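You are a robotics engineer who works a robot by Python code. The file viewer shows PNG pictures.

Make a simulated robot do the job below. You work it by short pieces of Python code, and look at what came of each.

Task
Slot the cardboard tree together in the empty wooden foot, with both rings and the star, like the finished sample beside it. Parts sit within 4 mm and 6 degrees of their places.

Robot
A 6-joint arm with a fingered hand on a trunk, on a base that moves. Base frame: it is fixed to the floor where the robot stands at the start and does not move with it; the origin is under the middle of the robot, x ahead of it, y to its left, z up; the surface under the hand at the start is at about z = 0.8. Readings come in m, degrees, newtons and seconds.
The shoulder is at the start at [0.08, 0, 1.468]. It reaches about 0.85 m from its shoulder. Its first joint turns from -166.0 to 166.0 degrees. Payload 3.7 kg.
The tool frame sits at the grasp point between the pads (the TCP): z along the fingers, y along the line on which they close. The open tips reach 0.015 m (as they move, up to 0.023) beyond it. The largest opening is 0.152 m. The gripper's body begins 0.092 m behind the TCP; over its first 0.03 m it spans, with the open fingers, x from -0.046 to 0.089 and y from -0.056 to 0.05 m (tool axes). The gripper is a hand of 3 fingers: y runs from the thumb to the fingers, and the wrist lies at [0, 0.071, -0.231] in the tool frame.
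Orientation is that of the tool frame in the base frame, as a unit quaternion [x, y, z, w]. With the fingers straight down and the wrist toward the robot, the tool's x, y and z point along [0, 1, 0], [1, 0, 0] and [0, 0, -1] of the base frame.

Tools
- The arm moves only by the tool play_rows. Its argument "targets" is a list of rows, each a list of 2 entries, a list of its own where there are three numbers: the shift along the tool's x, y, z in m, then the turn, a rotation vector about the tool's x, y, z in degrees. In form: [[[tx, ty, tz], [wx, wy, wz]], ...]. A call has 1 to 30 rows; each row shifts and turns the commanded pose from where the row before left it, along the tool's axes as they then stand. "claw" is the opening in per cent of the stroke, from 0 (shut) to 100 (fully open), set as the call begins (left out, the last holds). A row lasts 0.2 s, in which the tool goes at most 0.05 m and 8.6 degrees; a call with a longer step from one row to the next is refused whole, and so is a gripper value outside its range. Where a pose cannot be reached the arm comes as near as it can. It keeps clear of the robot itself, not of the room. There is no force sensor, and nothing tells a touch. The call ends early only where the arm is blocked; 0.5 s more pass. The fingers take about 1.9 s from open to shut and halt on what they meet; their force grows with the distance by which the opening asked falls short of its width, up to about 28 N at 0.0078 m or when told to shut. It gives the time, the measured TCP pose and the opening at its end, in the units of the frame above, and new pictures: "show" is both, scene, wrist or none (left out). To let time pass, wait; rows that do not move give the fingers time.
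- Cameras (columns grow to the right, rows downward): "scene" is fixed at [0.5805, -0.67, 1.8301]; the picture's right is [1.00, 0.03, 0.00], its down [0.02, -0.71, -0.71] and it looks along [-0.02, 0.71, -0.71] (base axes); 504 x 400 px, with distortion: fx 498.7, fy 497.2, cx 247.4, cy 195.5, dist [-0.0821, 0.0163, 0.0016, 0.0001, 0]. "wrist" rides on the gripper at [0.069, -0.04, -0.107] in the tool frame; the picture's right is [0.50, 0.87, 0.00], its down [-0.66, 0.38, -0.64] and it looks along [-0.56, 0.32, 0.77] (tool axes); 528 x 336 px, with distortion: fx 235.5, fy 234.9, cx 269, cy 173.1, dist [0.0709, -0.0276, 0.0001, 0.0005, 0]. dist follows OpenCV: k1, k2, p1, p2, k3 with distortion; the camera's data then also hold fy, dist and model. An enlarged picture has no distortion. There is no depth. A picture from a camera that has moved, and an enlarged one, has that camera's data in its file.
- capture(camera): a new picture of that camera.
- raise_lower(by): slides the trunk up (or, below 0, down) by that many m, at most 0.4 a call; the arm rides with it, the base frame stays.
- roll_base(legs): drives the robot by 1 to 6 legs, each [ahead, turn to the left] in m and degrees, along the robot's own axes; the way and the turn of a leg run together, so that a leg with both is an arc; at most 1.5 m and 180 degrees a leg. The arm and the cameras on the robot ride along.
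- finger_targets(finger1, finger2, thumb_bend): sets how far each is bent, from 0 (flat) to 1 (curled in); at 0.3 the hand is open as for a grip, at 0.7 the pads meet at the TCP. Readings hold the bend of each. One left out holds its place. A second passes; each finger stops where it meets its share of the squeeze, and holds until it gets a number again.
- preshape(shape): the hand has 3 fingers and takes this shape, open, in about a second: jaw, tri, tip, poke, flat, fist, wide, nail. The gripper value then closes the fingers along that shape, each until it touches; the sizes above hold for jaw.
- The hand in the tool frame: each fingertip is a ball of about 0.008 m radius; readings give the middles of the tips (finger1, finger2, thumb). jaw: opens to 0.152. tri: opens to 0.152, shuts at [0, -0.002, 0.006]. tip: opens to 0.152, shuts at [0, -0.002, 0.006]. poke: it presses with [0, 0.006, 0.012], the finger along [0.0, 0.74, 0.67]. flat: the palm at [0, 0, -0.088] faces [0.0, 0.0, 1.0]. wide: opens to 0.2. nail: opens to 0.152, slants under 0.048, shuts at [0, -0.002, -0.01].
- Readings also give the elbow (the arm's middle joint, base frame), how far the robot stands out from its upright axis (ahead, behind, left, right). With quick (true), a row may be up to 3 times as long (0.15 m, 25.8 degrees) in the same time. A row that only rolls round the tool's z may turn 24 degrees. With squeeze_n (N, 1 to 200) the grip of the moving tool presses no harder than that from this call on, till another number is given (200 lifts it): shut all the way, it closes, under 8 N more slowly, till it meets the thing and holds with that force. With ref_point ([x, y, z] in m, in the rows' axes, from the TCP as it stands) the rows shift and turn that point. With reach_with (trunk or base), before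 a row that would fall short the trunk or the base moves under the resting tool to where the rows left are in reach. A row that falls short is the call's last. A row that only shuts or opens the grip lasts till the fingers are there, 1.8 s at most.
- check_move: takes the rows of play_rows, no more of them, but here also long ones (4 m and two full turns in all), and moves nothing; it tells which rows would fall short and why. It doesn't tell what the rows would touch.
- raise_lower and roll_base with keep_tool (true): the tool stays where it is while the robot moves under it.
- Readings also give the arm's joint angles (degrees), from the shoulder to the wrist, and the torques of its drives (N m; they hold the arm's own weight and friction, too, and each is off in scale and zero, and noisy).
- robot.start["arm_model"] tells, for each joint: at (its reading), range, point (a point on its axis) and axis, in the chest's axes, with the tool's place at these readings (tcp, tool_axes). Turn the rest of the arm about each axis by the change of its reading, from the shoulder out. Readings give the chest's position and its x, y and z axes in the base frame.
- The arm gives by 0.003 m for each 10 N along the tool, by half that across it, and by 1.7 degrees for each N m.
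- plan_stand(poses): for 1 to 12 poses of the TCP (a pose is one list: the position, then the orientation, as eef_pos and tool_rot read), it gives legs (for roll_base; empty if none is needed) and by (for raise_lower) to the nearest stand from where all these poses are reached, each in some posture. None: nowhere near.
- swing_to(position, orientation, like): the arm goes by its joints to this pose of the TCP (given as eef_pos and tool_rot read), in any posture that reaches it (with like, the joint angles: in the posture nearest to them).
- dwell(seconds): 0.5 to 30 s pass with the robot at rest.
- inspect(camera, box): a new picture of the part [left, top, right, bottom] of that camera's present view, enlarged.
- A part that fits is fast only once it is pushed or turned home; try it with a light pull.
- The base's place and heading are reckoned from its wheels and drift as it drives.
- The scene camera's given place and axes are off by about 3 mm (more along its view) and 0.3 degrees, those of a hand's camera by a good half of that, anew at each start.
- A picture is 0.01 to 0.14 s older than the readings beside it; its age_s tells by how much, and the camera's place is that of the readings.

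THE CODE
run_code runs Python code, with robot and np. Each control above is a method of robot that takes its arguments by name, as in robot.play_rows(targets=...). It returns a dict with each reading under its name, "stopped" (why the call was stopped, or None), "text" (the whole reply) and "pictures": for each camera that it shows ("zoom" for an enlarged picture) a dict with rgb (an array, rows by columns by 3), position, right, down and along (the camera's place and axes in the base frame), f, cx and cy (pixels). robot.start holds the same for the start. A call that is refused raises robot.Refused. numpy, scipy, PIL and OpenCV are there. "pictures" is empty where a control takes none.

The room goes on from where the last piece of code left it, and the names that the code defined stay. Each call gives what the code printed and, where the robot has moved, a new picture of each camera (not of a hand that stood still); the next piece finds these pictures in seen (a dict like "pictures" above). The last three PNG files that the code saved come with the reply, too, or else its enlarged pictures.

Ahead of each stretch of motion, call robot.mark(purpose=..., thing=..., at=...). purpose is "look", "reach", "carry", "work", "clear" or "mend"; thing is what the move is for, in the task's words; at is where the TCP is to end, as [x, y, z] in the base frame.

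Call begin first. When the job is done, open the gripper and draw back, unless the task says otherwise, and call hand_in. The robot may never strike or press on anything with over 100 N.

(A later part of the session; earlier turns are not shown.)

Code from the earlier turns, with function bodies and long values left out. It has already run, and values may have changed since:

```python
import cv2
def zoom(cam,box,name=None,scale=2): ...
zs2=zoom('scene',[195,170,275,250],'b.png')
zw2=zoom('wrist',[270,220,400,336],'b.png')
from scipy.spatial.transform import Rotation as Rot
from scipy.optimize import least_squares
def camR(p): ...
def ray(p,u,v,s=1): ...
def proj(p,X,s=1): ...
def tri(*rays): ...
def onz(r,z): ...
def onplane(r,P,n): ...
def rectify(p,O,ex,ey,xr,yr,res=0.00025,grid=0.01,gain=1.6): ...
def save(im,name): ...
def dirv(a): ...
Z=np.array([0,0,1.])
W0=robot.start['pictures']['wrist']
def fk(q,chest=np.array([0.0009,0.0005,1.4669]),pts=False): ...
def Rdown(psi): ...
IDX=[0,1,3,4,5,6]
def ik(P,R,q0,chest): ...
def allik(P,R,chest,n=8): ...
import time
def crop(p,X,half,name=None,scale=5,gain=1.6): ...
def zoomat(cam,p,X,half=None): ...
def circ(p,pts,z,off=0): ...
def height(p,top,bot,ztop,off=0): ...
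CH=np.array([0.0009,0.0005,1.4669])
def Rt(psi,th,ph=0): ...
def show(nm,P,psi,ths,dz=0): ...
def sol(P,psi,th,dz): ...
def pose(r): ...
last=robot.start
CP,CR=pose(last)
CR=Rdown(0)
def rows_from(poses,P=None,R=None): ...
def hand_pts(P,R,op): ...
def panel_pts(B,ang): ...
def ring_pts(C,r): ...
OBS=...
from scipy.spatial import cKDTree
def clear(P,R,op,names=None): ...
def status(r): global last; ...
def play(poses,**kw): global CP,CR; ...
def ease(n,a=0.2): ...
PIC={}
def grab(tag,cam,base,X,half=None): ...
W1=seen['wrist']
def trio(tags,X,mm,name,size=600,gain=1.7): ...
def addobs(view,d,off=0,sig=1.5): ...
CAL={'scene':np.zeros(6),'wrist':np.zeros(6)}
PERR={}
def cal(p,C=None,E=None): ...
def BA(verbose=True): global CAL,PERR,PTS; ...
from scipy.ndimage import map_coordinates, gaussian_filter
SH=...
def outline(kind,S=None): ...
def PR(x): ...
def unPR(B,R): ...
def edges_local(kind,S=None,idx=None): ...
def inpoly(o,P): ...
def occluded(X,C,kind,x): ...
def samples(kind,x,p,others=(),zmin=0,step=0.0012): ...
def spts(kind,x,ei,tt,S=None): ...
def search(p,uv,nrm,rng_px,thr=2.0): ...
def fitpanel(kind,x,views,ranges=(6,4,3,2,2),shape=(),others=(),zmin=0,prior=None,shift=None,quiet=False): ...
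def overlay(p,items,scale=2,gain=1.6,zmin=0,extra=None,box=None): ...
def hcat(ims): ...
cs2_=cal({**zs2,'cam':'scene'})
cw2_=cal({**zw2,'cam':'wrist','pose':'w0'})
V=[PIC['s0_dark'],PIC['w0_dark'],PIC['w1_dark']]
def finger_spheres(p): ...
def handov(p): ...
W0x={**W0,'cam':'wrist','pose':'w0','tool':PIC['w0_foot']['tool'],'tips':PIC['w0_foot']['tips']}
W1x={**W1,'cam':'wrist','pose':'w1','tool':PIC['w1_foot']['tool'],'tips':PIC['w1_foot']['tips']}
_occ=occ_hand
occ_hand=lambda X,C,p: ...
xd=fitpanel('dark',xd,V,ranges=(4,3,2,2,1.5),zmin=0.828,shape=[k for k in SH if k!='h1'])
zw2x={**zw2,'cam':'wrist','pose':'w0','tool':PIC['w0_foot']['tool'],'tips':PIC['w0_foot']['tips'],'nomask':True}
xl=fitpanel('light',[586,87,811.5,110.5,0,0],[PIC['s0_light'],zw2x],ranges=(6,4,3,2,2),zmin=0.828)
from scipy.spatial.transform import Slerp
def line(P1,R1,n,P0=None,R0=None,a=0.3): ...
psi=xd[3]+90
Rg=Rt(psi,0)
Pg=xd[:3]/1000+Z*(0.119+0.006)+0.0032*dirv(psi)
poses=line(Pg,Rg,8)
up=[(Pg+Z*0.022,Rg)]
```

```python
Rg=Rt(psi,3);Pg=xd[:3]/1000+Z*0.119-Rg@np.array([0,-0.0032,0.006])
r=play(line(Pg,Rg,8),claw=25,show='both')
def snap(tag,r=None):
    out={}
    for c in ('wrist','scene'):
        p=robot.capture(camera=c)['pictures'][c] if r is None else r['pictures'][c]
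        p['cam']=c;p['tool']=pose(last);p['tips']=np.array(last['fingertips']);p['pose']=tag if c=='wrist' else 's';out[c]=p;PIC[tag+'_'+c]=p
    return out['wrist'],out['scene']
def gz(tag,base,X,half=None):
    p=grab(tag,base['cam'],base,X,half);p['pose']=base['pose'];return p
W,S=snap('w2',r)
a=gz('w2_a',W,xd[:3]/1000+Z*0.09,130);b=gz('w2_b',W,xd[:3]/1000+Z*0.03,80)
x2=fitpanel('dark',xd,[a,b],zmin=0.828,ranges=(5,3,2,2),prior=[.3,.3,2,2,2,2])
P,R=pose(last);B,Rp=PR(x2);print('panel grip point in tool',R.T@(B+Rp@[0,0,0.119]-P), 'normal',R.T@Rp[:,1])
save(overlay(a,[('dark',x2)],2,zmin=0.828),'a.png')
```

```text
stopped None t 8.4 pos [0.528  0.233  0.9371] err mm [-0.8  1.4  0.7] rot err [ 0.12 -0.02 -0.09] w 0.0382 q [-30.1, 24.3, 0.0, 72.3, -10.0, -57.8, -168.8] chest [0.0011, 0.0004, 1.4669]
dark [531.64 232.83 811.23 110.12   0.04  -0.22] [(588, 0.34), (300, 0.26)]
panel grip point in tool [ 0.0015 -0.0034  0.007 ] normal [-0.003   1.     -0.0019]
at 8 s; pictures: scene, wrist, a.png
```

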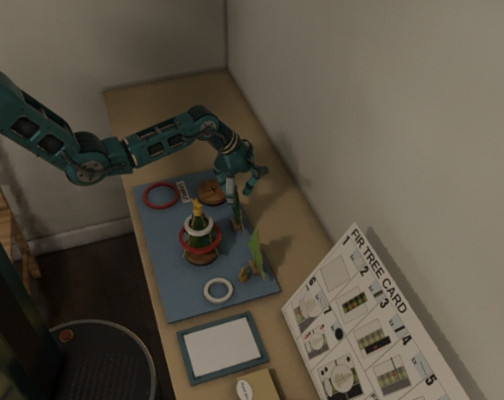

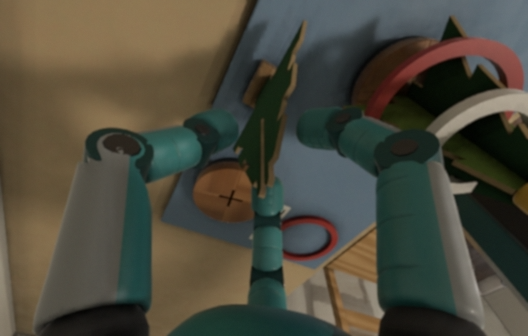

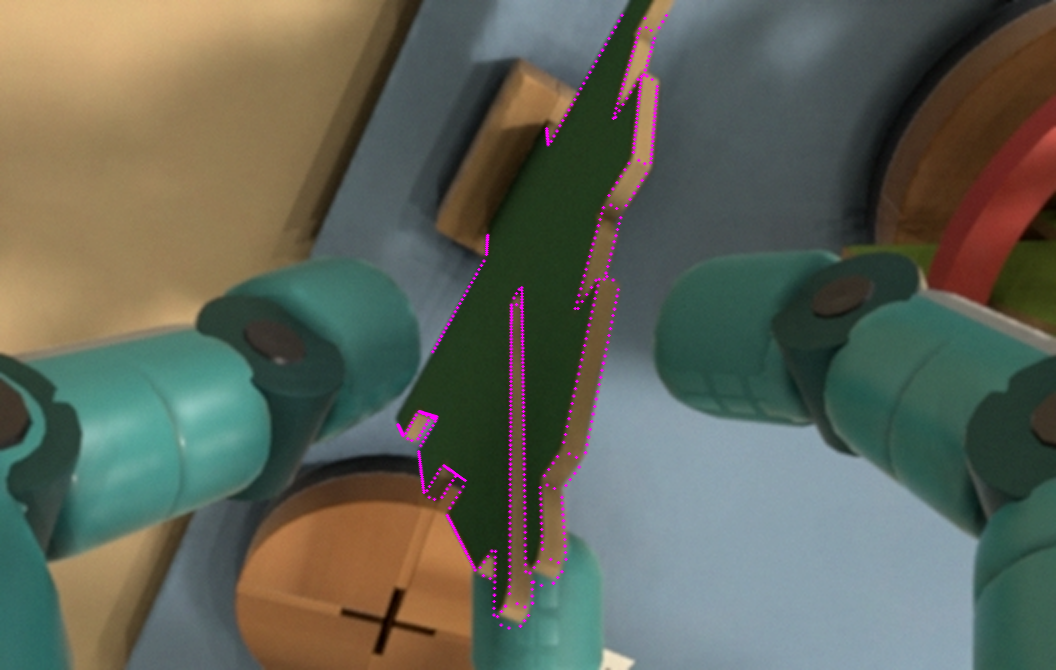

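```python
FC=np.array([0.4601,0.3464,0.83535])
gz('w2_foot',W,FC)
r=play([(CP,CR)],claw=0,squeeze_n=15,show='both')
print(r['fingertips'],r['bend'])
W,S=snap('w3',r)
a=gz('w3_a',W,xd[:3]/1000+Z*0.09,130);b=gz('w3_b',W,xd[:3]/1000+Z*0.03,80);c=gz('s3_a',S,xd[:3]/1000+Z*0.08)
def finger_spheres(p):
    P,R=p['tool'];pts=[];rad=[]
    for tip in p['tips']:
        r=np.linalg.norm(tip[:2]);d=np.r_[tip[:2]/r,0]
        ch=[tip,d*np.interp(r,[0.012,0.042,0.084],[0.028,0.053,0.0805])+Z*np.interp(r,[0.012,0.042,0.084],[-0.008,-0.015,-0.014]),
            d*np.interp(r,[0.012,0.042,0.084],[0.056,0.068,0.069])+Z*np.interp(r,[0.012,0.042,0.084],[-0.036,-0.045,-0.05]),d*0.04+Z*-0.092]
        for i in range(3):
            for t in np.linspace(0,1,8): pts.append(ch[i]*(1-t)+ch[i+1]*t);rad.append(0.0108 if i==0 else 0.0122)
    return P+np.array(pts)@R.T,np.array(rad)
x3=fitpanel('dark',xd,[a,b,c],zmin=0.828,ranges=(6,4,3,2,2))
P,R=pose(last);B,Rp=PR(x3);print('panel grip point in tool',R.T@(B+Rp@[0,0,0.119]-P), 'normal',R.T@Rp[:,1])
save(hcat([overlay(a,[('dark',x3)],2,zmin=0.828),overlay(c,[('dark',x3)],2,zmin=0.828)[:,300:750]]),'a.png');save(handov(W),'b.png')
```

```text
stopped None t 10.1 pos [0.5288 0.2333 0.9366] err mm [-0.   1.7  0.2] rot err [ 0.28  0.01 -0.18] w 0.0047 q [-30.2, 24.3, 0.0, 72.4, -10.0, -57.8, -168.7] chest [0.0009, 0.0004, 1.4669]
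[[0.012, 0.0071, 0.0062], [-0.01, 0.0058, 0.0067], [0.0005, -0.0108, 0.0067]] [0.67, 0.68, 0.69]
dark [532.05 232.39 812.16 109.19   0.24  -0.14] [(425, 0.39), (258, 0.23), (491, 0.21)]
panel grip point in tool [ 0.002  -0.0032  0.0056] normal [-0.0175  0.9998 -0.0066]
at 10 s; pictures: scene, wrist, a.png, b.png
```

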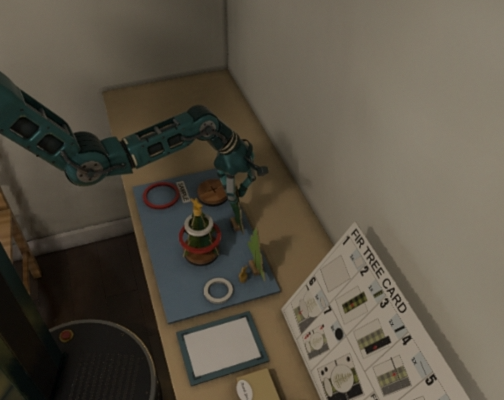

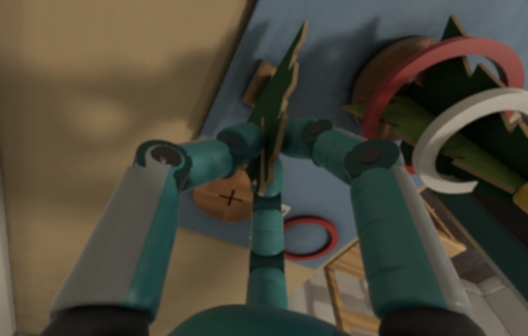

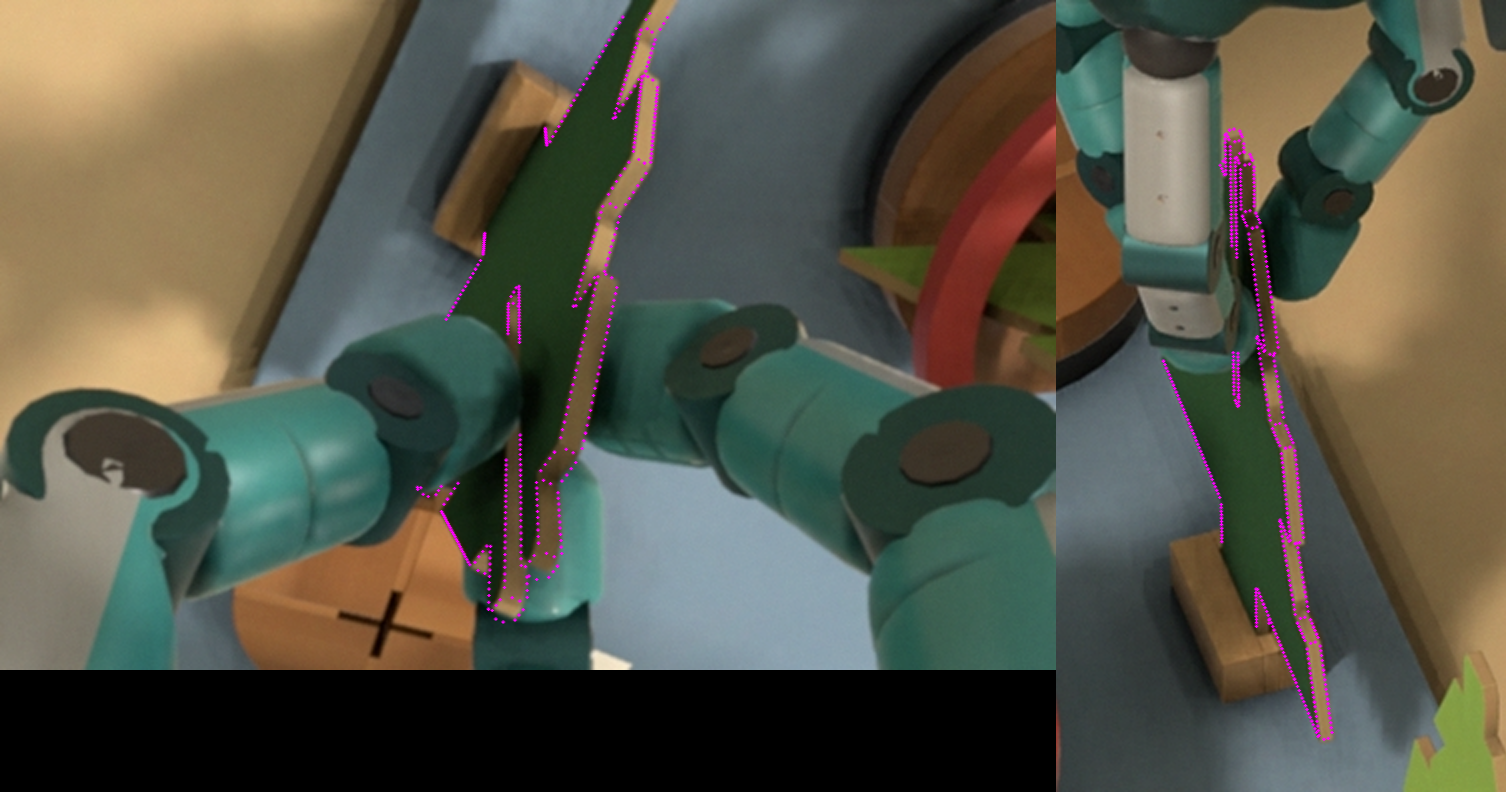

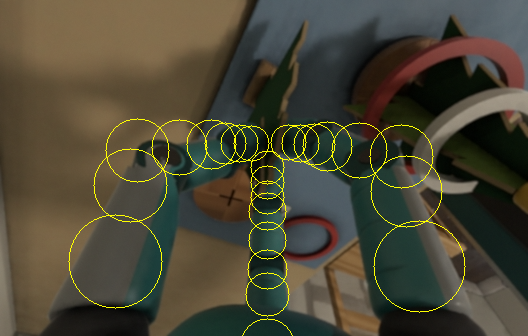

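```python
FY=30.6
def toolfor(xt,xnow,P=None,R=None):
    P=CP if P is None else P;R=CR if R is None else R
    B0,R0=PR(xnow);B1,R1=PR(xt);D=R1@R0.T
    return B1+D@(P-B0),D@R
xh=x3.copy();xh[3]=109.8;xh[4]=0.1;xh[2]=811.6
P1,R1=toolfor([*(FC[:2]*1000),FC[2]*1000+6,FY,0,0],xh)
def smooth(t): t=np.clip(t,0,1);return t*t*(3-2*t)
lift=[(CP+Z*h,CR) for h in (0.003,0.009,0.016,0.023)]
n=15;sl=Slerp([0,1],Rot.from_matrix([CR,R1]));car=[]
for i,t in enumerate(ease(n,0.25)):
    p=CP+(P1-CP)*t;u=(i+1)/n;p[2]=CP[2]+np.interp(u,[0,0.13,0.3,0.8,1],[0.023,0.033,0.038,0.038,P1[2]-CP[2]])
    car.append((p,sl(float(np.clip(0.35*t*t+0.65*t,0,1))).as_matrix()))
poses=lift+car
q=last['joint angles'];dp=(OBS['dark']-CP)@CR
for p,R in poses:
    q,e=ik(p,R,q,CH);held=dp@R.T+p
    print(p,clear(p,R,0.01,['sample','light']),'held-sample',round(cKDTree(OBS['sample']).query(held)[0].min()*1000),np.round(q[IDX]),round(e,4))
rows=rows_from(poses);print(max(np.linalg.norm(r[1]) for r in rows))
print(robot.check_move(targets=rows_from(poses+[(P1-Z*0.023,R1)]))['text'])
```

```text
[0.5288 0.2316 0.9394] {'sample': 62, 'light': 98, 'wall': 155, 'mat': 108} held-sample 66 [ -30.   24.   73.  -10.  -59. -169.] 0.0
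[0.5288 0.2316 0.9454] {'sample': 62, 'light': 101, 'wall': 155, 'mat': 114} held-sample 65 [ -30.   24.   75.  -10.  -60. -170.] 0.0
[0.5288 0.2316 0.9524] {'sample': 62, 'light': 104, 'wall': 155, 'mat': 121} held-sample 65 [ -30.   24.   76.  -10.  -61. -170.] 0.0
[0.5288 0.2316 0.9594] {'sample': 63, 'light': 107, 'wall': 155, 'mat': 128} held-sample 65 [ -30.   24.   77.  -10.  -63. -170.] 0.0
[0.528  0.233  0.9645] {'sample': 63, 'light': 111, 'wall': 156, 'mat': 133} held-sample 64 [ -30.   24.   78.  -10.  -64. -169.] 0.0
[0.5255 0.2372 0.9695] {'sample': 64, 'light': 118, 'wall': 159, 'mat': 138} held-sample 61 [ -31.   25.   79.  -12.  -65. -167.] 0.0
[0.5214 0.2442 0.9715] {'sample': 64, 'light': 127, 'wall': 165, 'mat': 140} held-sample 57 [ -33.   25.   79.  -15.  -67. -162.] 0.0
[0.5156 0.254  0.9734] {'sample': 67, 'light': 141, 'wall': 168, 'mat': 142} held-sample 52 [ -35.   26.   78.  -20.  -69. -154.] 0.0
[0.5094 0.2645 0.9744] {'sample': 72, 'light': 150, 'wall': 171, 'mat': 143} held-sample 48 [ -37.   27.   76.  -24.  -71. -147.] 0.0
[0.5032 0.275  0.9744] {'sample': 80, 'light': 156, 'wall': 175, 'mat': 143} held-sample 46 [ -39.   28.   74.  -28.  -74. -138.] 0.0
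[0.497  0.2855 0.9744] {'sample': 89, 'light': 164, 'wall': 179, 'mat': 143} held-sample 48 [ -42.   30.   71.  -32.  -77. -130.] 0.0
[0.4907 0.2959 0.9744] {'sample': 101, 'light': 174, 'wall': 184, 'mat': 143} held-sample 53 [ -43.   32.   67.  -36.  -80. -122.] 0.0
[0.4845 0.3064 0.9744] {'sample': 106, 'light': 186, 'wall': 189, 'mat': 143} held-sample 62 [ -45.   35.   62.  -38.  -84. -113.] 0.0
[0.4783 0.3169 0.9744] {'sample': 108, 'light': 200, 'wall': 194, 'mat': 143} held-sample 74 [ -47.   38.   57.  -40.  -88. -104.] 0.0
[0.4721 0.3274 0.9744] {'sample': 112, 'light': 209, 'wall': 199, 'mat': 143} held-sample 89 [-48.  41.  50. -40. -92. -95.] 0.0
[0.4663 0.3372 0.9744] {'sample': 119, 'light': 216, 'wall': 199, 'mat': 143} held-sample 105 [-49.  46.  41. -40. -94. -85.] 0.0
[0.4622 0.3442 0.9717] {'sample': 125, 'light': 221, 'wall': 197, 'mat': 140} held-sample 118 [-49.  50.  32. -38. -94. -76.] 0.0
[0.4597 0.3484 0.9689] {'sample': 129, 'light': 224, 'wall': 194, 'mat': 137} held-sample 126 [-50.  55.  20. -37. -92. -69.] 0.0
[0.4589 0.3498 0.9662] {'sample': 129, 'light': 224, 'wall': 193, 'mat': 135} held-sample 129 [-50.  58.  13. -37. -89. -66.] 0.0013
8.3398373157103
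would fall short: row 20 (row 20: the arm is stretched; short by 0.021 m and 0.0 degrees; the last pose is in reach with the trunk moved by -0.05 m; with reach_with the robot looks for a place from which the rows are in reach)
fingertips at the last pose, as now bent (base frame): [[0.445, 0.35, 0.938], [0.464, 0.36, 0.936], [0.464, 0.34, 0.937]]
at 10 s; pictures: scene, wrist
```

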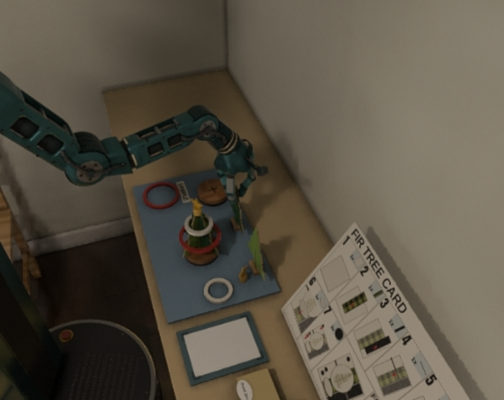

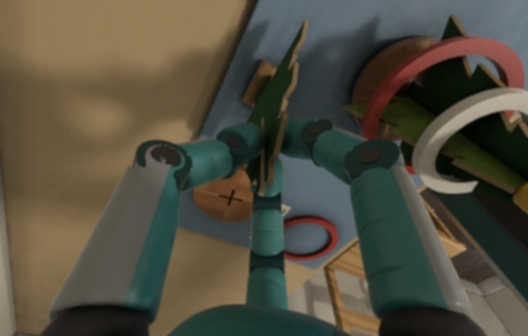

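```python
P1,R1=toolfor([*(FC[:2]*1000),FC[2]*1000+5,FY,0,0],xh);DZ=0.05
car=[];n=16
for i,t in enumerate(ease(n,0.25)):
    p=CP+(P1-CP)*t;u=(i+1)/n;p[2]=CP[2]+0.023+(P1[2]+DZ-CP[2]-0.023)*(1-(1-u)**2)
    car.append((p,sl(float(np.clip(0.3*t*t+0.7*t,0,1))).as_matrix()))
car[-1]=(P1+Z*DZ,R1)
poses=lift+car
q=last['joint angles'];Q=[]
for p,R in poses: q,e=ik(p,R,q,CH);Q.append(np.r_[q[IDX],e*1000])
print(np.round(np.array(Q))[[3,4,5,6,7,10,-1]])
chk=robot.check_move(targets=rows_from(poses));print(chk['text'])
def trunk(by):
    global CP
    r=robot.raise_lower(by=by);CP=CP+Z*by;status(r);return r
if 'every row' in chk['text']:
    robot.mark(purpose='carry',thing='dark green tree panel',at=(P1-Z*0.021).round(4).tolist())
    r=play(poses)
    r=trunk(-DZ);print(r['fingertips'])
```

```text
[[ -30.   24.   77.  -10.  -63. -170.    0.]
 [ -30.   24.   79.  -10.  -64. -169.    0.]
 [ -31.   25.   80.  -12.  -66. -167.    0.]
 [ -33.   25.   80.  -15.  -68. -163.    0.]
 [ -34.   26.   80.  -18.  -70. -156.    0.]
 [ -41.   30.   76.  -31.  -80. -135.    0.]
 [ -50.   50.   42.  -38. -105.  -78.    0.]]
every row is in reach
fingertips at the last pose, as now bent (base frame): [[0.444, 0.35, 1.009], [0.464, 0.36, 1.008], [0.464, 0.341, 1.009]]
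stopped None t 14.6 pos [0.4597 0.3507 1.0164] err mm [0.8 0.9 1.2] rot err [-0.05 -0.15  0.03] w 0.0011 q [-49.8, 50.2, 0.0, 40.8, -38.2, -105.1, -78.1] chest [0.0009, 0.0005, 1.4669]
stopped None t 15.8 pos [0.4587 0.3502 0.9666] err mm [-0.2  0.4  1.4] rot err [-0.05 -0.15  0.03] w 0.0011 q [-49.8, 50.2, 0.0, 40.9, -38.3, -105.1, -78.2] chest [-0.0002, -0.0005, 1.4176]
[[0.0066, 0.0031, 0.0041], [-0.0056, 0.0027, 0.0038], [0.0, -0.0045, 0.0046]]
at 16 s; pictures: scene, wrist
```

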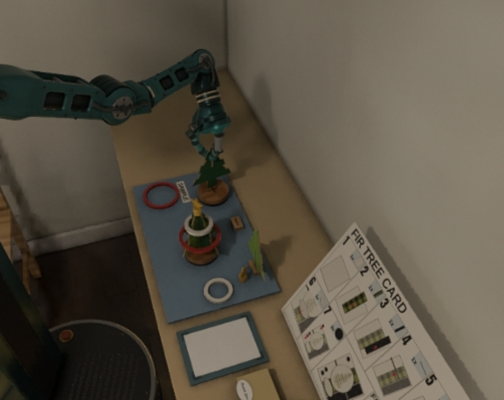

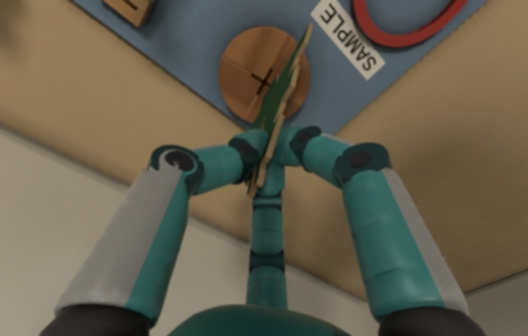

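```python
W,S=snap('w4')
a=gz('w4_a',W,FC+Z*0.085,130);b=gz('w4_b',W,FC+Z*0.0,60);c=gz('s4_a',S,FC+Z*0.06);d=gz('s4_b',S,FC+Z*0.15)
save(hcat([cv2.resize(np.clip(p['rgb']*1.6,0,255).astype(np.uint8),None,fx=1.6,fy=1.6,interpolation=cv2.INTER_CUBIC) for p in (a,b)]),'a.png')
save(hcat([cv2.resize(np.clip(p['rgb']*1.8,0,255).astype(np.uint8)[:,100:420],None,fx=2.4,fy=2.4,interpolation=cv2.INTER_CUBIC) for p in (c,d)]),'b.png')
print(last['text'])
```

```text
t: 15.8
eef_pos: [0.4587, 0.3502, 0.9666]
tool_rot: [-0.269, 0.963, -0.009, -0.025]
grip_width: 0.0011
shape: jaw
bend: [0.71, 0.71, 0.7]
fingertips: [[0.0066, 0.0031, 0.0041], [-0.0056, 0.0027, 0.0038], [0.0, -0.0045, 0.0046]]
joint angles: [-49.8, 50.2, 0.0, 40.9, -38.3, -105.1, -78.2]
joint torques: [0.84, 18.87, -0.28, 4.72, -0.52, -0.19, 0.03]
elbow: [0.2645, 0.2198, 1.2267]
trunk travel left (down, up): [-0.778, 0.062]
robot x, y, heading: [0.0019, -0.0011, -0.2]
stands out: [0.515, 0.268, 0.48, 0.304]
chest position: [-0.0002, -0.0005, 1.4176]
chest axes: [[1.0, 0.0, 0.0001], [0.0, 1.0, 0.0], [-0.0001, 0.0, 1.0]]
at 16 s; pictures: a.png, b.png
```

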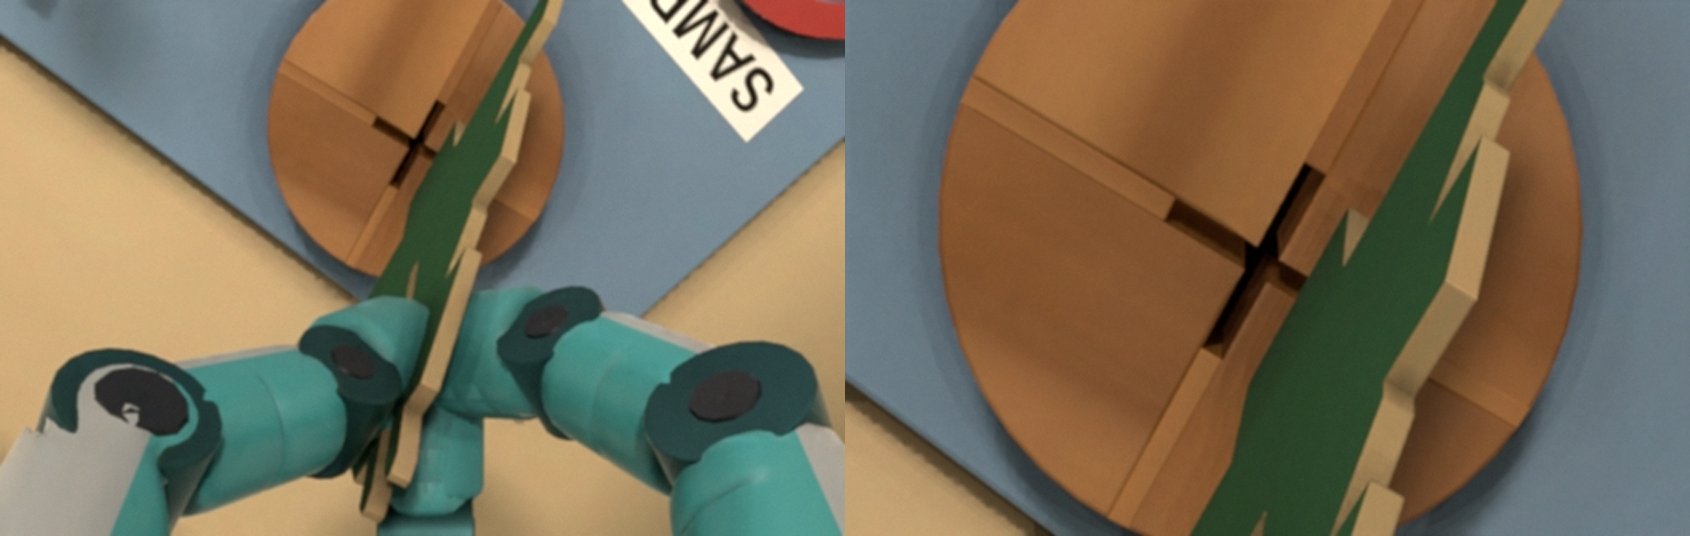

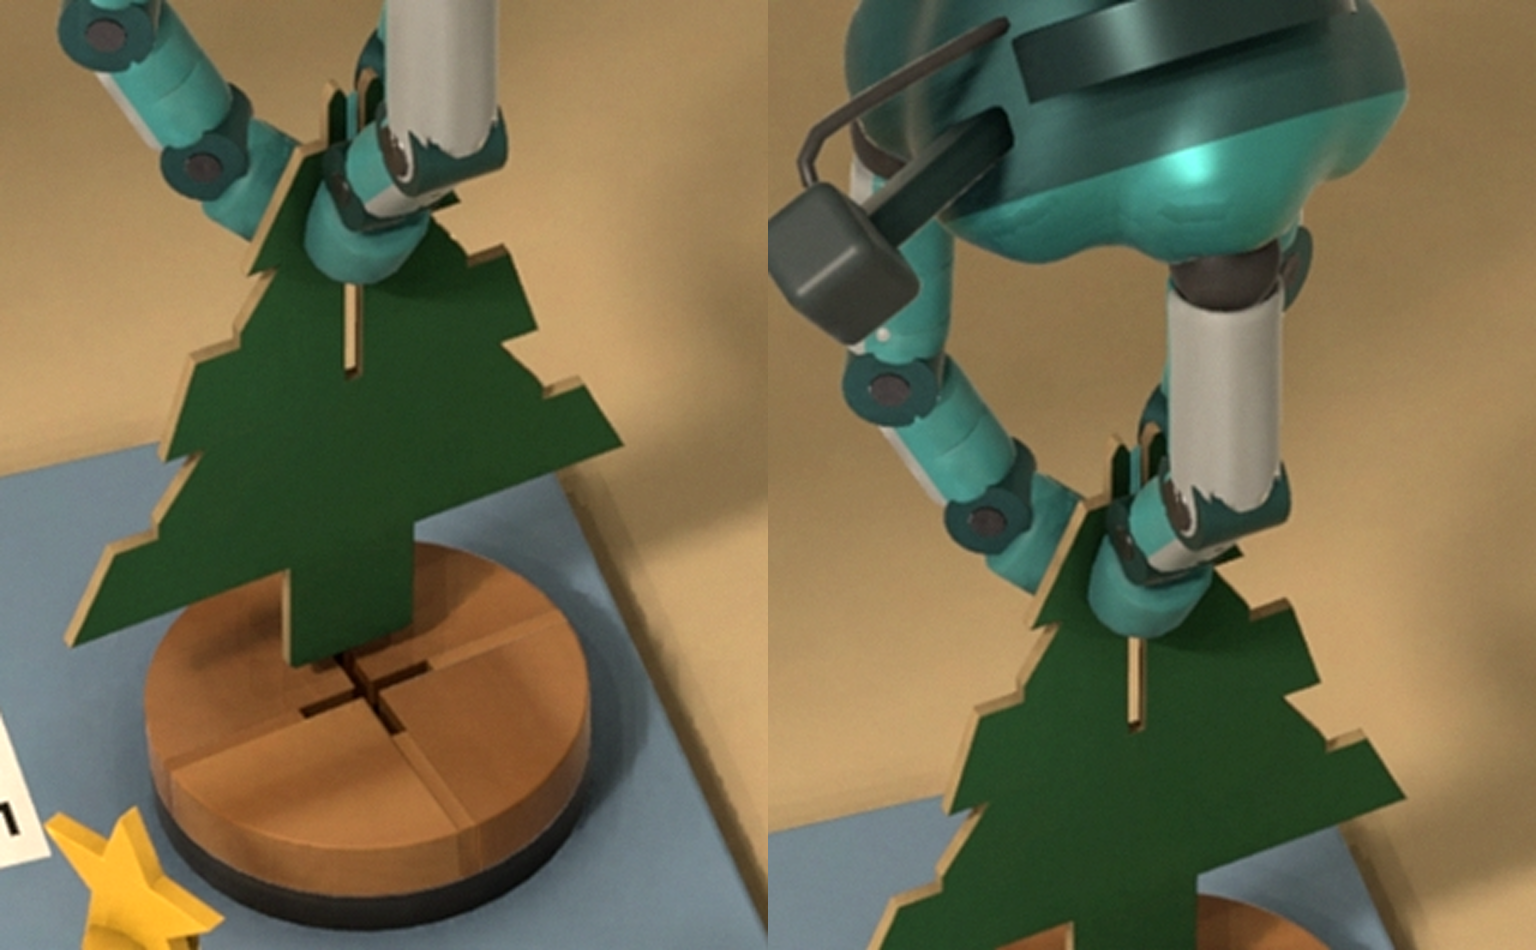

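```python
PAR={'foot':np.array([460.1,346.4,835.35,30.6,14.5,1.65,45.0]),'label':np.array([371.0,359.6,811.5,110.3,45.1,11.1]),'scene':CAL['scene'].copy(),'wrist':CAL['wrist'].copy()}
PRI={'foot':(PAR['foot'].copy(),np.array([5,5,5,3,1,1,2.])),'label':(PAR['label'].copy(),np.array([5,5,5,3,2,2.])),'scene':(np.zeros(6),np.array([3,3,5,.3,.3,.3])),'wrist':(np.zeros(6),np.array([1.7,1.7,2.5,.17,.17,.17]))}
KIND={'foot':'foot','label':'label'}
def setobj(name,kind,x,sig=(10,10,10,10,10,10)):
    KIND[name]=kind;PAR[name]=np.array(x,float);PRI[name]=(np.array(x,float),np.array(sig,float))
def oedges(name,x):
    k=KIND[name]
    if k in('dark','light'):
        key=(k,tuple(SH.values()))
        if key not in _ec:_ec[key]=edges_local(k)
        A,Bq=_ec[key];B,R=PR(x);return A@R.T+B,Bq@R.T+B
    ex,ey=dirv(x[3]),dirv(x[3]+90)
    if k=='foot':
        L,w=x[4],x[5];c=np.array([(L,-w),(L,w),(w,w),(w,L),(-w,L),(-w,w),(-L,w),(-L,-w),(-w,-w),(-w,-L),(w,-L),(w,-w)])
        a=np.radians(np.arange(0,360,4));loops=[c,np.c_[np.cos(a),np.sin(a)]*x[6]]
    else: loops=[np.array([(1,1),(-1,1),(-1,-1),(1,-1)])*x[4:6]]
    Ws=[(x[:3]+l[:,:1]*ex+l[:,1:]*ey)/1000 for l in loops]
    return np.vstack(Ws),np.vstack([np.roll(w,-1,0) for w in Ws])
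_ec={}
def calp(p,Pm):
    return cal(p,{'scene':Pm['scene'],'wrist':Pm['wrist']},{p['pose']:Pm[p['pose']]} if p['cam']=='wrist' else {})
def osamples(name,q,occ,zmin):
    A,Bq=oedges(name,PAR[name]);L=np.linalg.norm(Bq-A,axis=1);n=np.maximum(2 if KIND[name]!='foot' else 1,(L/(0.0012 if KIND[name]!='foot' else 0.0006)).astype(int))
    if KIND[name]=='foot': n[12:]=2
    ei=np.repeat(np.arange(len(A)),n);tt=np.concatenate([np.linspace(0,1,k+2)[1:-1] for k in n]);X=A[ei]+(Bq[ei]-A[ei])*tt[:,None]
    C=q['position'];uv=proj(q,X);H,Wd=q['rgb'].shape[:2];vis=(uv[:,0]>6)&(uv[:,0]<Wd-7)&(uv[:,1]>6)&(uv[:,1]<H-7)&((X-C)@q['along']>0.02)
    if KIND[name] in('dark','light'): vis&=X[:,2]>zmin
    ei,tt,X=ei[vis],tt[vis],X[vis]
    if len(X)==0: return ei,tt
    vis=~occ_hand(X,C,q)
    for o in occ:
        if KIND[o] in('dark','light'): vis&=~occluded(X,C,KIND[o],PAR[o])
    return ei[vis],tt[vis]
def opts(name,x,ei,tt):
    A,Bq=oedges(name,x);return A[ei]+(Bq[ei]-A[ei])*tt[:,None]
def jfit(views,free,ranges=(5,3,2,1.5),zmin=0.8365,quiet=False,sig=1.2):
    free=list(free)
    for p,objs in views:
        search(p,np.zeros((1,2)),np.array([[1.,0]]),1)
        if p['cam']=='wrist':
            if p['pose'] not in PAR: PAR[p['pose']]=np.zeros(6);PRI[p['pose']]=(np.zeros(6),np.array([.5,.5,.5,.12,.12,.12]))
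            if p['pose'] not in free: free.append(p['pose'])
    sz=np.cumsum([0]+[len(PAR[k]) for k in free])
    for rg in ranges:
        data=[]
        for vi,(p,objs) in enumerate(views):
            q=calp(p,PAR)
            for o in objs:
                ei,tt=osamples(o,q,objs,zmin)
                if len(ei)<3: continue
                uv=proj(q,opts(o,PAR[o],ei,tt));d=proj(q,opts(o,PAR[o],ei,tt+0.01))-uv;d/=np.linalg.norm(d,axis=1)[:,None]+1e-12;nrm=d[:,::-1]*[1,-1]
                off,ok,g=search(p,uv,nrm,rg);data.append((vi,o,ei[ok],tt[ok],(uv+off[:,None]*nrm)[ok],nrm[ok],np.minimum(g[ok]/8,1)))
        fs=max(0.45,rg/5)
        def parts(y):
            Pm=dict(PAR);Pm.update({k:y[sz[i]:sz[i+1]] for i,k in enumerate(free)});qs=[calp(p,Pm) for p,_ in views]
            return Pm,[((proj(qs[vi],opts(o,Pm[o],ei,tt))-uv)*nrm).sum(1) for vi,o,ei,tt,uv,nrm,w in data]
        def f(y):
            Pm,rs=parts(y);r=np.concatenate(rs);r=np.sign(r)*fs*np.sqrt(np.log1p((r/fs)**2))*wts/sig
            return np.concatenate([r]+[(Pm[k]-PRI[k][0])/PRI[k][1] for k in free])
        wts=np.concatenate([d[6] for d in data])
        s=least_squares(f,np.concatenate([PAR[k] for k in free]),max_nfev=10,diff_step=None,x_scale=1.0)
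        Pm,rs=parts(s.x);PAR.update({k:Pm[k].copy() for k in free})
    global COV
    COV=np.linalg.inv(s.jac.T@s.jac);sd=np.sqrt(np.diag(COV));CAL['scene']=PAR['scene'];CAL['wrist']=PAR['wrist']
    for k in PAR:
        if k not in KIND and k not in('scene','wrist'): PERR[k]=PAR[k]
    if not quiet:
        print([(d[0],d[1],len(r),round(float(np.median(np.abs(r))),2)) for d,r in zip(data,rs) if len(r)])
        for i,k in enumerate(free): print(k,np.round(PAR[k],2),'+-',np.round(sd[sz[i]:sz[i+1]],2))
def ov(p,objs,scale=2,gain=1.6,zmin=0.8365,box=None):
    q=calp(p,PAR);im=cv2.resize(np.clip(p['rgb']*gain,0,255).astype(np.uint8),None,fx=scale,fy=scale,interpolation=cv2.INTER_CUBIC)
    for o in objs:
        ei,tt=osamples(o,q,objs,zmin)
        if len(ei):
            for u,v in proj(q,opts(o,PAR[o],ei,tt),scale): cv2.circle(im,(int(round(u*4)),int(round(v*4))),4,{'dark':(255,0,255),'light':(255,30,30)}.get(KIND[o],(0,255,255)),-1,cv2.LINE_AA,2)
    if box: im=im[int(box[1]*scale):int(box[3]*scale),int(box[0]*scale):int(box[2]*scale)]
    return im
e=gz('w4_label',W,[0.371,0.36,0.8115],60)
# rough start for the panel from picked corners
cq=cal(c);bq=cal(b)
Bc=tri(ray(cq,100+292/2.4,668/2.4),ray(bq,(1347-845)/1.6,208/1.6));print(Bc)
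Bc=tri(ray(cq,100+290/2.4,571/2.4),ray(bq,(1347-845)/1.6,264/1.6));print(Bc)
setobj('d0','dark',xd)
t0=time.time()
PIC['w0_dark']['nomask']=True
base=[(PIC['s0_foot'],['foot']),(PIC['s0_label'],['label']),(PIC['w0_foot'],['foot']),(PIC['w0_label'],['label']),(PIC['w1_foot'],['foot']),(PIC['w1_label'],['label']),(PIC['w2_foot'],['foot']),(e,['label']),
 (PIC['s0_dark'],['d0']),(PIC['w0_dark'],['d0']),(PIC['w1_dark'],['d0']),(PIC['w2_a'],['d0'])]
jfit(base,['foot','label','scene','wrist','d0'],ranges=(8,5,3,2,1.5));print(time.time()-t0)
```

```text
(array([0.4457, 0.3431, 0.844 ]), [0.02, 0.02])
(array([0.4467, 0.3417, 0.8722]), [0.31, 0.31])
[(0, 'foot', 365, 0.18), (1, 'label', 186, 0.08), (2, 'foot', 354, 0.35), (3, 'label', 162, 0.08), (4, 'foot', 346, 0.23), (5, 'label', 186, 0.11), (6, 'foot', 279, 0.27), (7, 'label', 161, 0.06), (8, 'd0', 660, 0.23), (9, 'd0', 602, 0.27), (10, 'd0', 550, 0.3), (11, 'd0', 537, 0.25)]
foot [459.93 346.3  835.18  30.84  14.41   1.57  45.03] +- [0.35 0.35 1.64 0.16 0.05 0.02 0.06]
label [370.65 359.34 811.19 110.26  45.25  11.12] +- [0.35 0.35 1.65 0.11 0.07 0.02]
scene [-0.15  0.65 -3.47 -0.05  0.17  0.06] +- [1.91 1.75 2.17 0.07 0.08 0.09]
wrist [ 0.82 -0.    0.    0.06  0.   -0.12] +- [0.48 1.05 1.3  0.07 0.09 0.09]
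d0 [531.82 232.34 811.2  110.31   0.06  -0.13] +- [0.42 0.44 1.63 0.11 0.06 0.06]
w0 [ 0.02 -0.27  0.34 -0.01 -0.13  0.01] +- [0.47 0.44 0.42 0.08 0.08 0.07]
w1 [ 0.16  0.15 -0.24  0.    0.   -0.07] +- [0.34 0.36 0.35 0.07 0.07 0.07]
w2 [-0.14 -0.07  0.08  0.05  0.08  0.01] +- [0.35 0.35 0.36 0.07 0.07 0.07]
w4 [ 0.03  0.2  -0.17 -0.02  0.05 -0.01] +- [0.43 0.43 0.4  0.1  0.09 0.09]
10.350899934768677
at 16 s; pictures: 057_zoom.png
```

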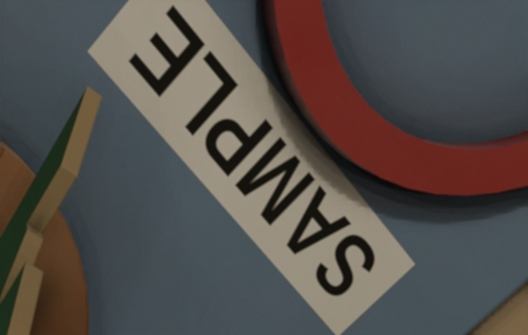

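```python
B0=np.array([445.7,343.1,844.0])+13.7*dirv(31)+1.5*dirv(121)
setobj('d','dark',[*B0,31,3.5,0])
V4=[(a,['d']),(b,['d','foot']),(c,['d']),(e,['label'])]
jfit(V4,['d'],ranges=(10,7,5,3,2,1.5))
def rel(name):
    x=PAR[name];f=PAR['foot'];d=x[:3]-f[:3]
    print(name,'along31 %.2f along121 %.2f up %.2f | yaw %.2f tilt %.2f roll %.2f'%(d@dirv(f[3]),d@dirv(f[3]+90),d[2],x[3]-f[3],x[4],x[5]))
rel('d')
save(hcat([ov(a,['d'],2,box=(150,0,400,335)),ov(b,['d','foot'],2.5,box=(150,0,450,335)),ov(c,['d','foot'],2.5,box=(110,20,380,380))]),'a.png')
cc=trio(['s4_a'],FC+Z*0.012,22,None,700)[0];bb=trio(['w4_b'],FC+Z*0.005,22,None,700)[0]
save(hcat([cc['rgb'],bb['rgb']]),'b.png')
```

```text
[(0, 'd', 444, 0.34), (1, 'd', 244, 0.2), (1, 'foot', 258, 0.38), (2, 'd', 662, 0.25), (3, 'label', 161, 0.12)]
d [456.01 351.75 843.11  31.34   4.29   1.3 ] +- [0.06 0.08 0.12 0.05 0.05 0.05]
w4 [ 0.23  0.23  0.16  0.02  0.04 -0.01] +- [0.17 0.21 0.13 0.05 0.04 0.03]
d along31 -0.56 along121 6.69 up 7.93 | yaw 0.49 tilt 4.29 roll 1.30
at 16 s; pictures: a.png, b.png
```

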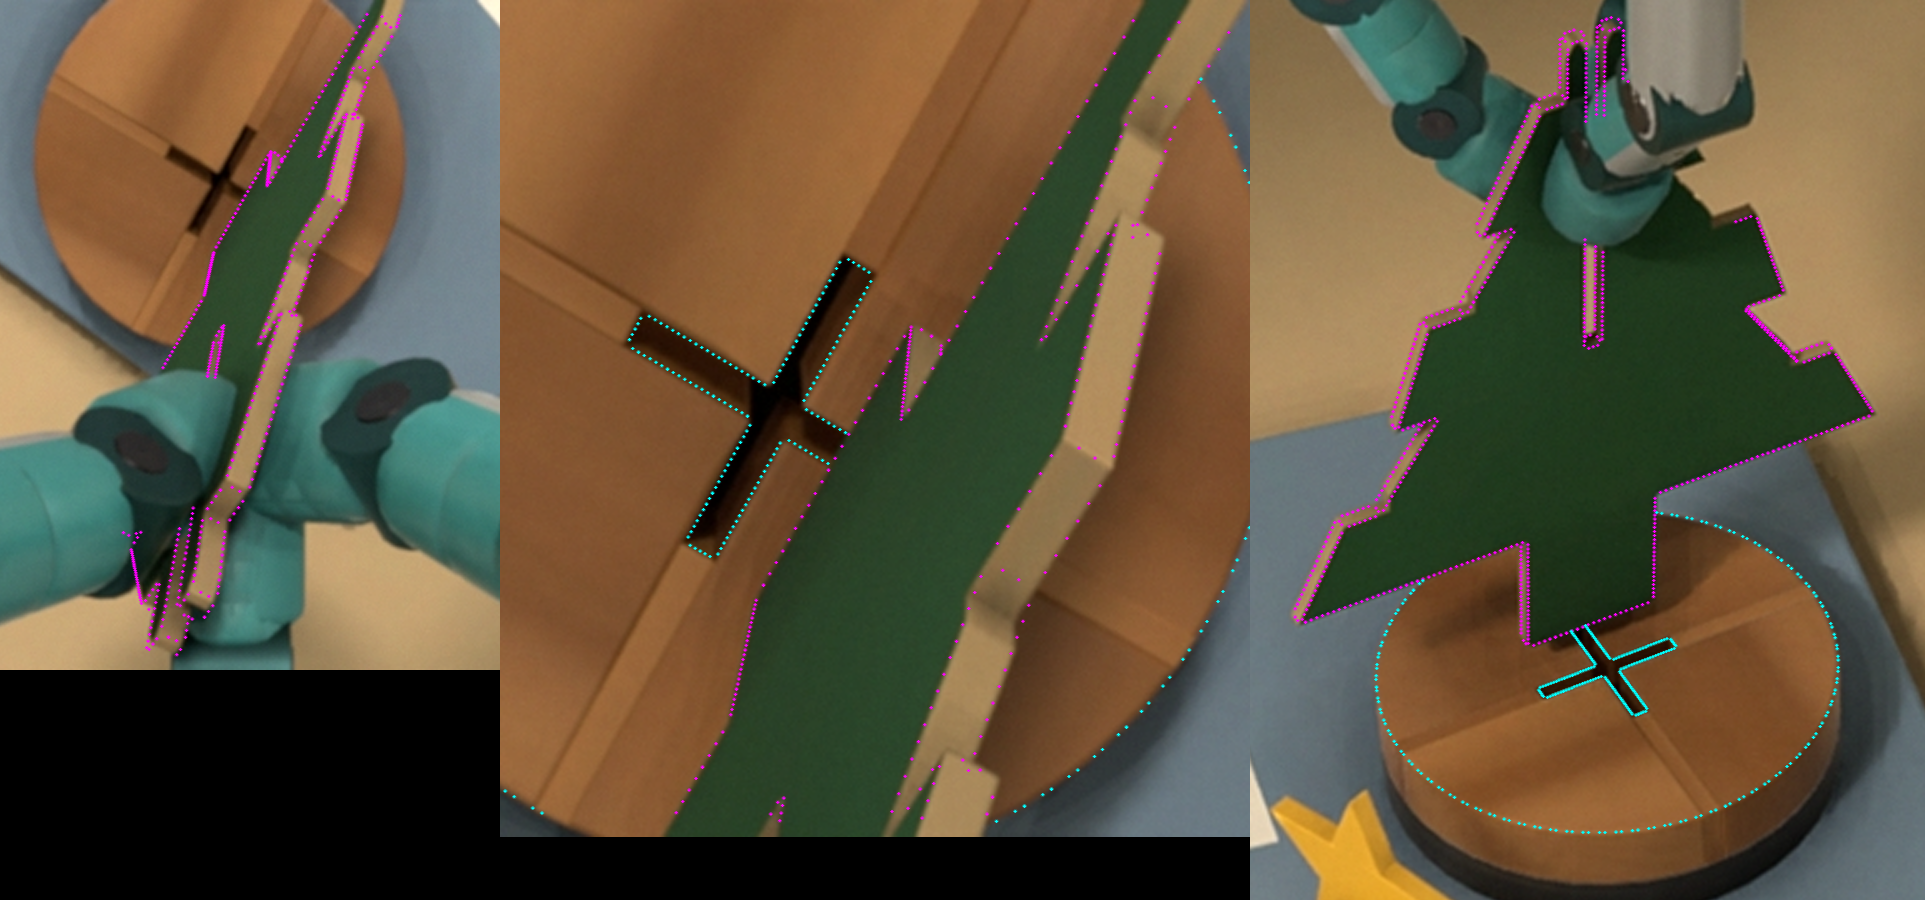

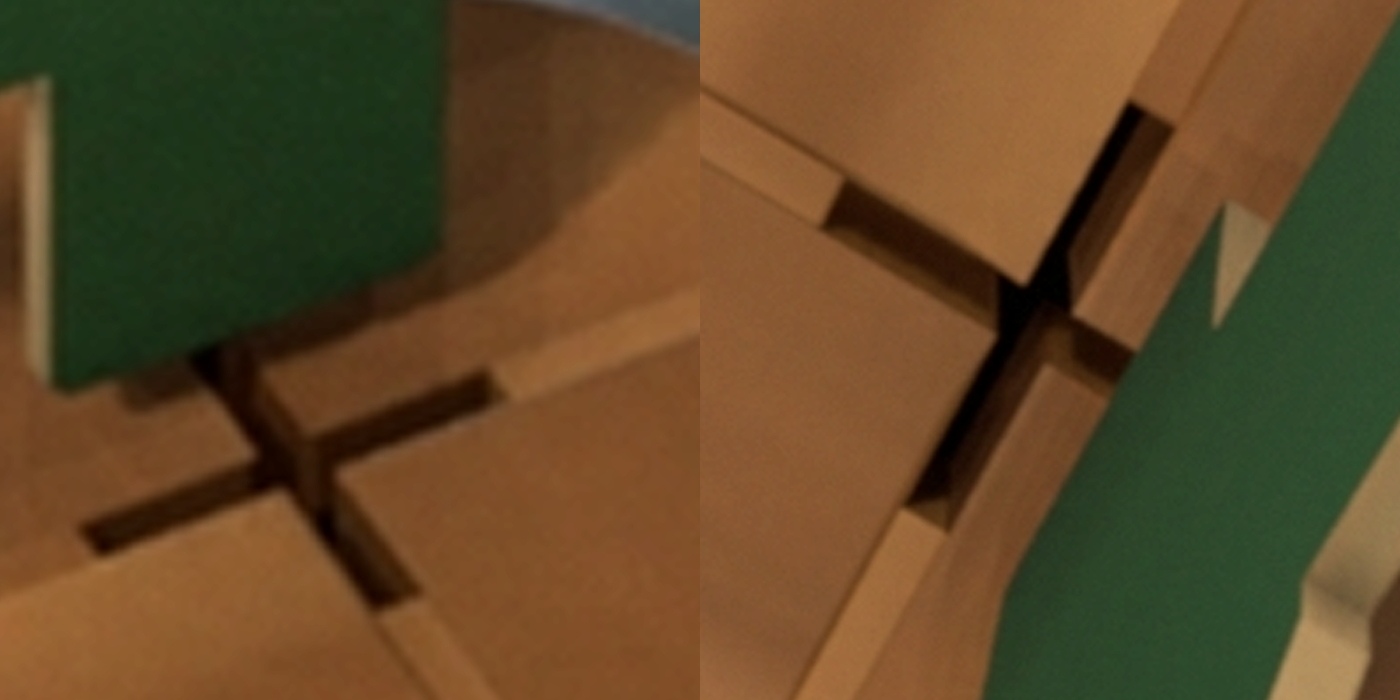

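```python
def target(name,up,du=0,dv=0,yaw0=0,tilt=0,roll=0):
    f=PAR['foot'];return [*(f[:3]+du*dirv(f[3])+dv*dirv(f[3]+90)+up*Z),f[3]+yaw0,tilt,roll]
def predict(name,P1,R1):
    B,R=PR(PAR[name]);D=R1@CR.T;setobj(name,KIND[name],unPR(P1+D@(B-CP),D@R))
def moveobj(name,xt,n=4,**kw):
    P1,R1=toolfor(xt,PAR[name]);B0,R0=PR(PAR[name]);B1,_=PR(xt);off=CR.T@(B0-CP)
    poses=[(B0+(B1-B0)*t-R@off,R) for t,(p,R) in zip(ease(n,0.3) if n>1 else [1.],line(P1,R1,n))]
    q,e=ik(P1,R1,last['joint angles'],np.array(last['chest position']));print('ik',np.round(q[IDX]),round(e,5));assert e<5e-4
    predict(name,P1,R1);return play(poses,**kw)
r=moveobj('d',target('d',3.0),5)
print(r['fingertips'])
def look_dark(tag):
    global a,b,c,e,W,S
    W,S=snap(tag)
    a=gz(tag+'_a',W,FC+Z*0.085,130);b=gz(tag+'_b',W,FC,50);c=gz(tag+'_c',S,FC+Z*0.05);e=gz(tag+'_l',W,[0.371,0.36,0.8115],60)
    jfit([(a,['d']),(b,['d','foot']),(c,['d']),(e,['label'])],['d'],ranges=(9,6,4,3,2,1.5));rel('d')
    cc=trio([tag+'_c'],FC+Z*0.008,22,None,600)[0];bb=trio([tag+'_b'],FC+Z*0.003,22,None,600)[0]
    save(np.vstack([hcat([cc['rgb'],bb['rgb']]),hcat([ov(cc,['d','foot'],1,1),ov(bb,['d','foot'],1,1)])]),'a.png')
look_dark('w5')
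```

```text
ik [ -52.   51.   37.  -42. -104.  -74.] 0.0
stopped None t 17.1 pos [0.4558 0.3509 0.9615] err mm [0.1 0.2 1.4] rot err [ 0.02 -0.02  0.1 ] w 0.0011 q [-52.0, 50.7, 0.0, 37.6, -41.7, -104.7, -74.3] chest [0.0001, -0.0001, 1.4176]
[[0.0066, 0.0031, 0.0041], [-0.0056, 0.0027, 0.0038], [0.0, -0.0045, 0.0046]]
[(0, 'd', 434, 0.45), (1, 'd', 215, 0.29), (1, 'foot', 157, 0.27), (2, 'd', 656, 0.26), (3, 'label', 155, 0.11)]
d [459.51 347.27 837.69  30.89   0.18   0.02] +- [0.06 0.07 0.1  0.05 0.06 0.05]
w5 [ 0.51  0.4   0.38 -0.1  -0.05  0.03] +- [0.18 0.22 0.14 0.05 0.04 0.03]
d along31 0.14 along121 1.04 up 2.51 | yaw 0.04 tilt 0.18 roll 0.02
at 17 s; pictures: scene, wrist, a.png
```

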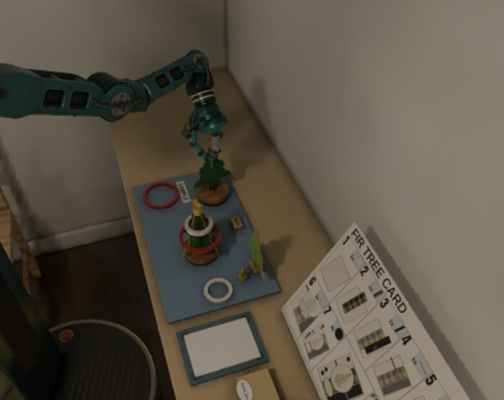

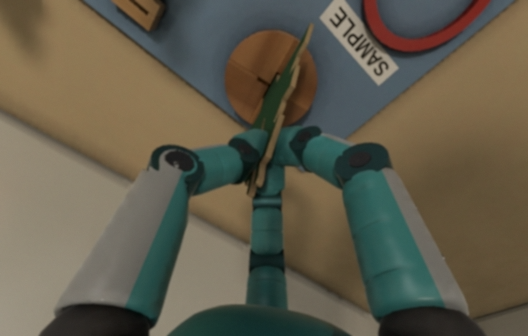

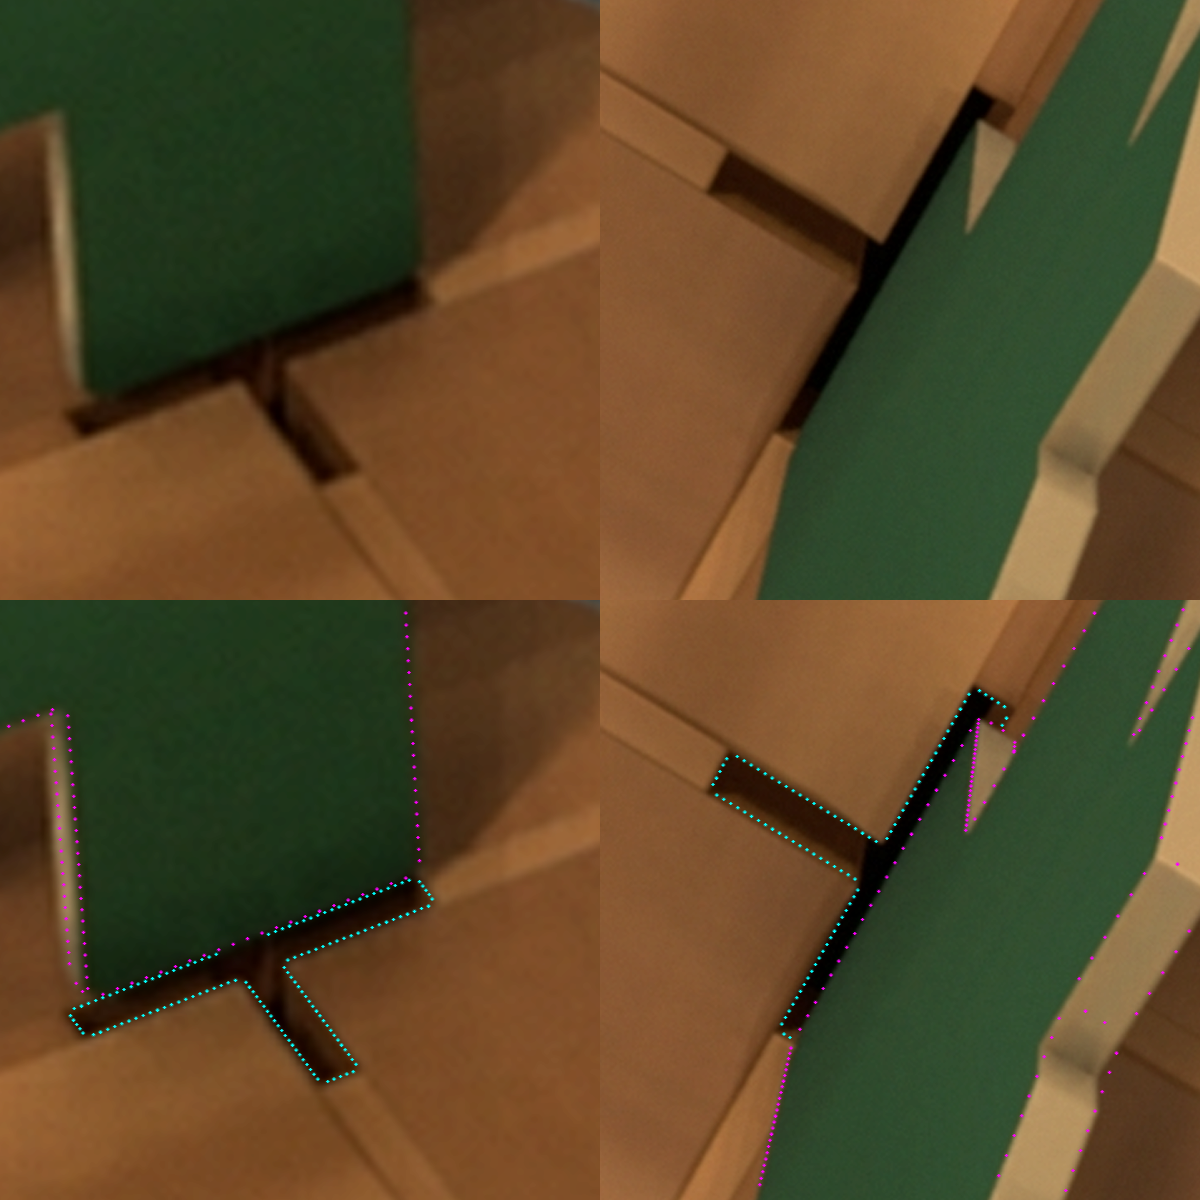

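```python
x=target('d',0.7);x[3:]=PAR['d'][3:]
r=moveobj('d',x,2)
look_dark('w6')
```

```text
ik [ -52.   51.   37.  -42. -104.  -74.] 0.0
stopped None t 17.8 pos [0.4567 0.3509 0.9585] err mm [0.6 1.1 0.2] rot err [ 0.01 -0.02  0.24] w 0.0011 q [-51.8, 50.7, 0.0, 37.2, -41.6, -104.3, -74.2] chest [0.0, -0.0003, 1.4176]
[(0, 'd', 416, 0.35), (1, 'd', 187, 0.34), (1, 'foot', 158, 0.42), (2, 'd', 634, 0.25), (3, 'label', 156, 0.1)]
d [459.86 346.3  835.86  30.97   0.15   0.07] +- [0.06 0.08 0.11 0.05 0.06 0.05]
w6 [ 0.03 -0.94  0.38  0.18 -0.1   0.02] +- [0.19 0.21 0.15 0.05 0.04 0.04]
d along31 -0.06 along121 0.04 up 0.68 | yaw 0.13 tilt 0.15 roll 0.07
at 18 s; pictures: scene, wrist, a.png
```

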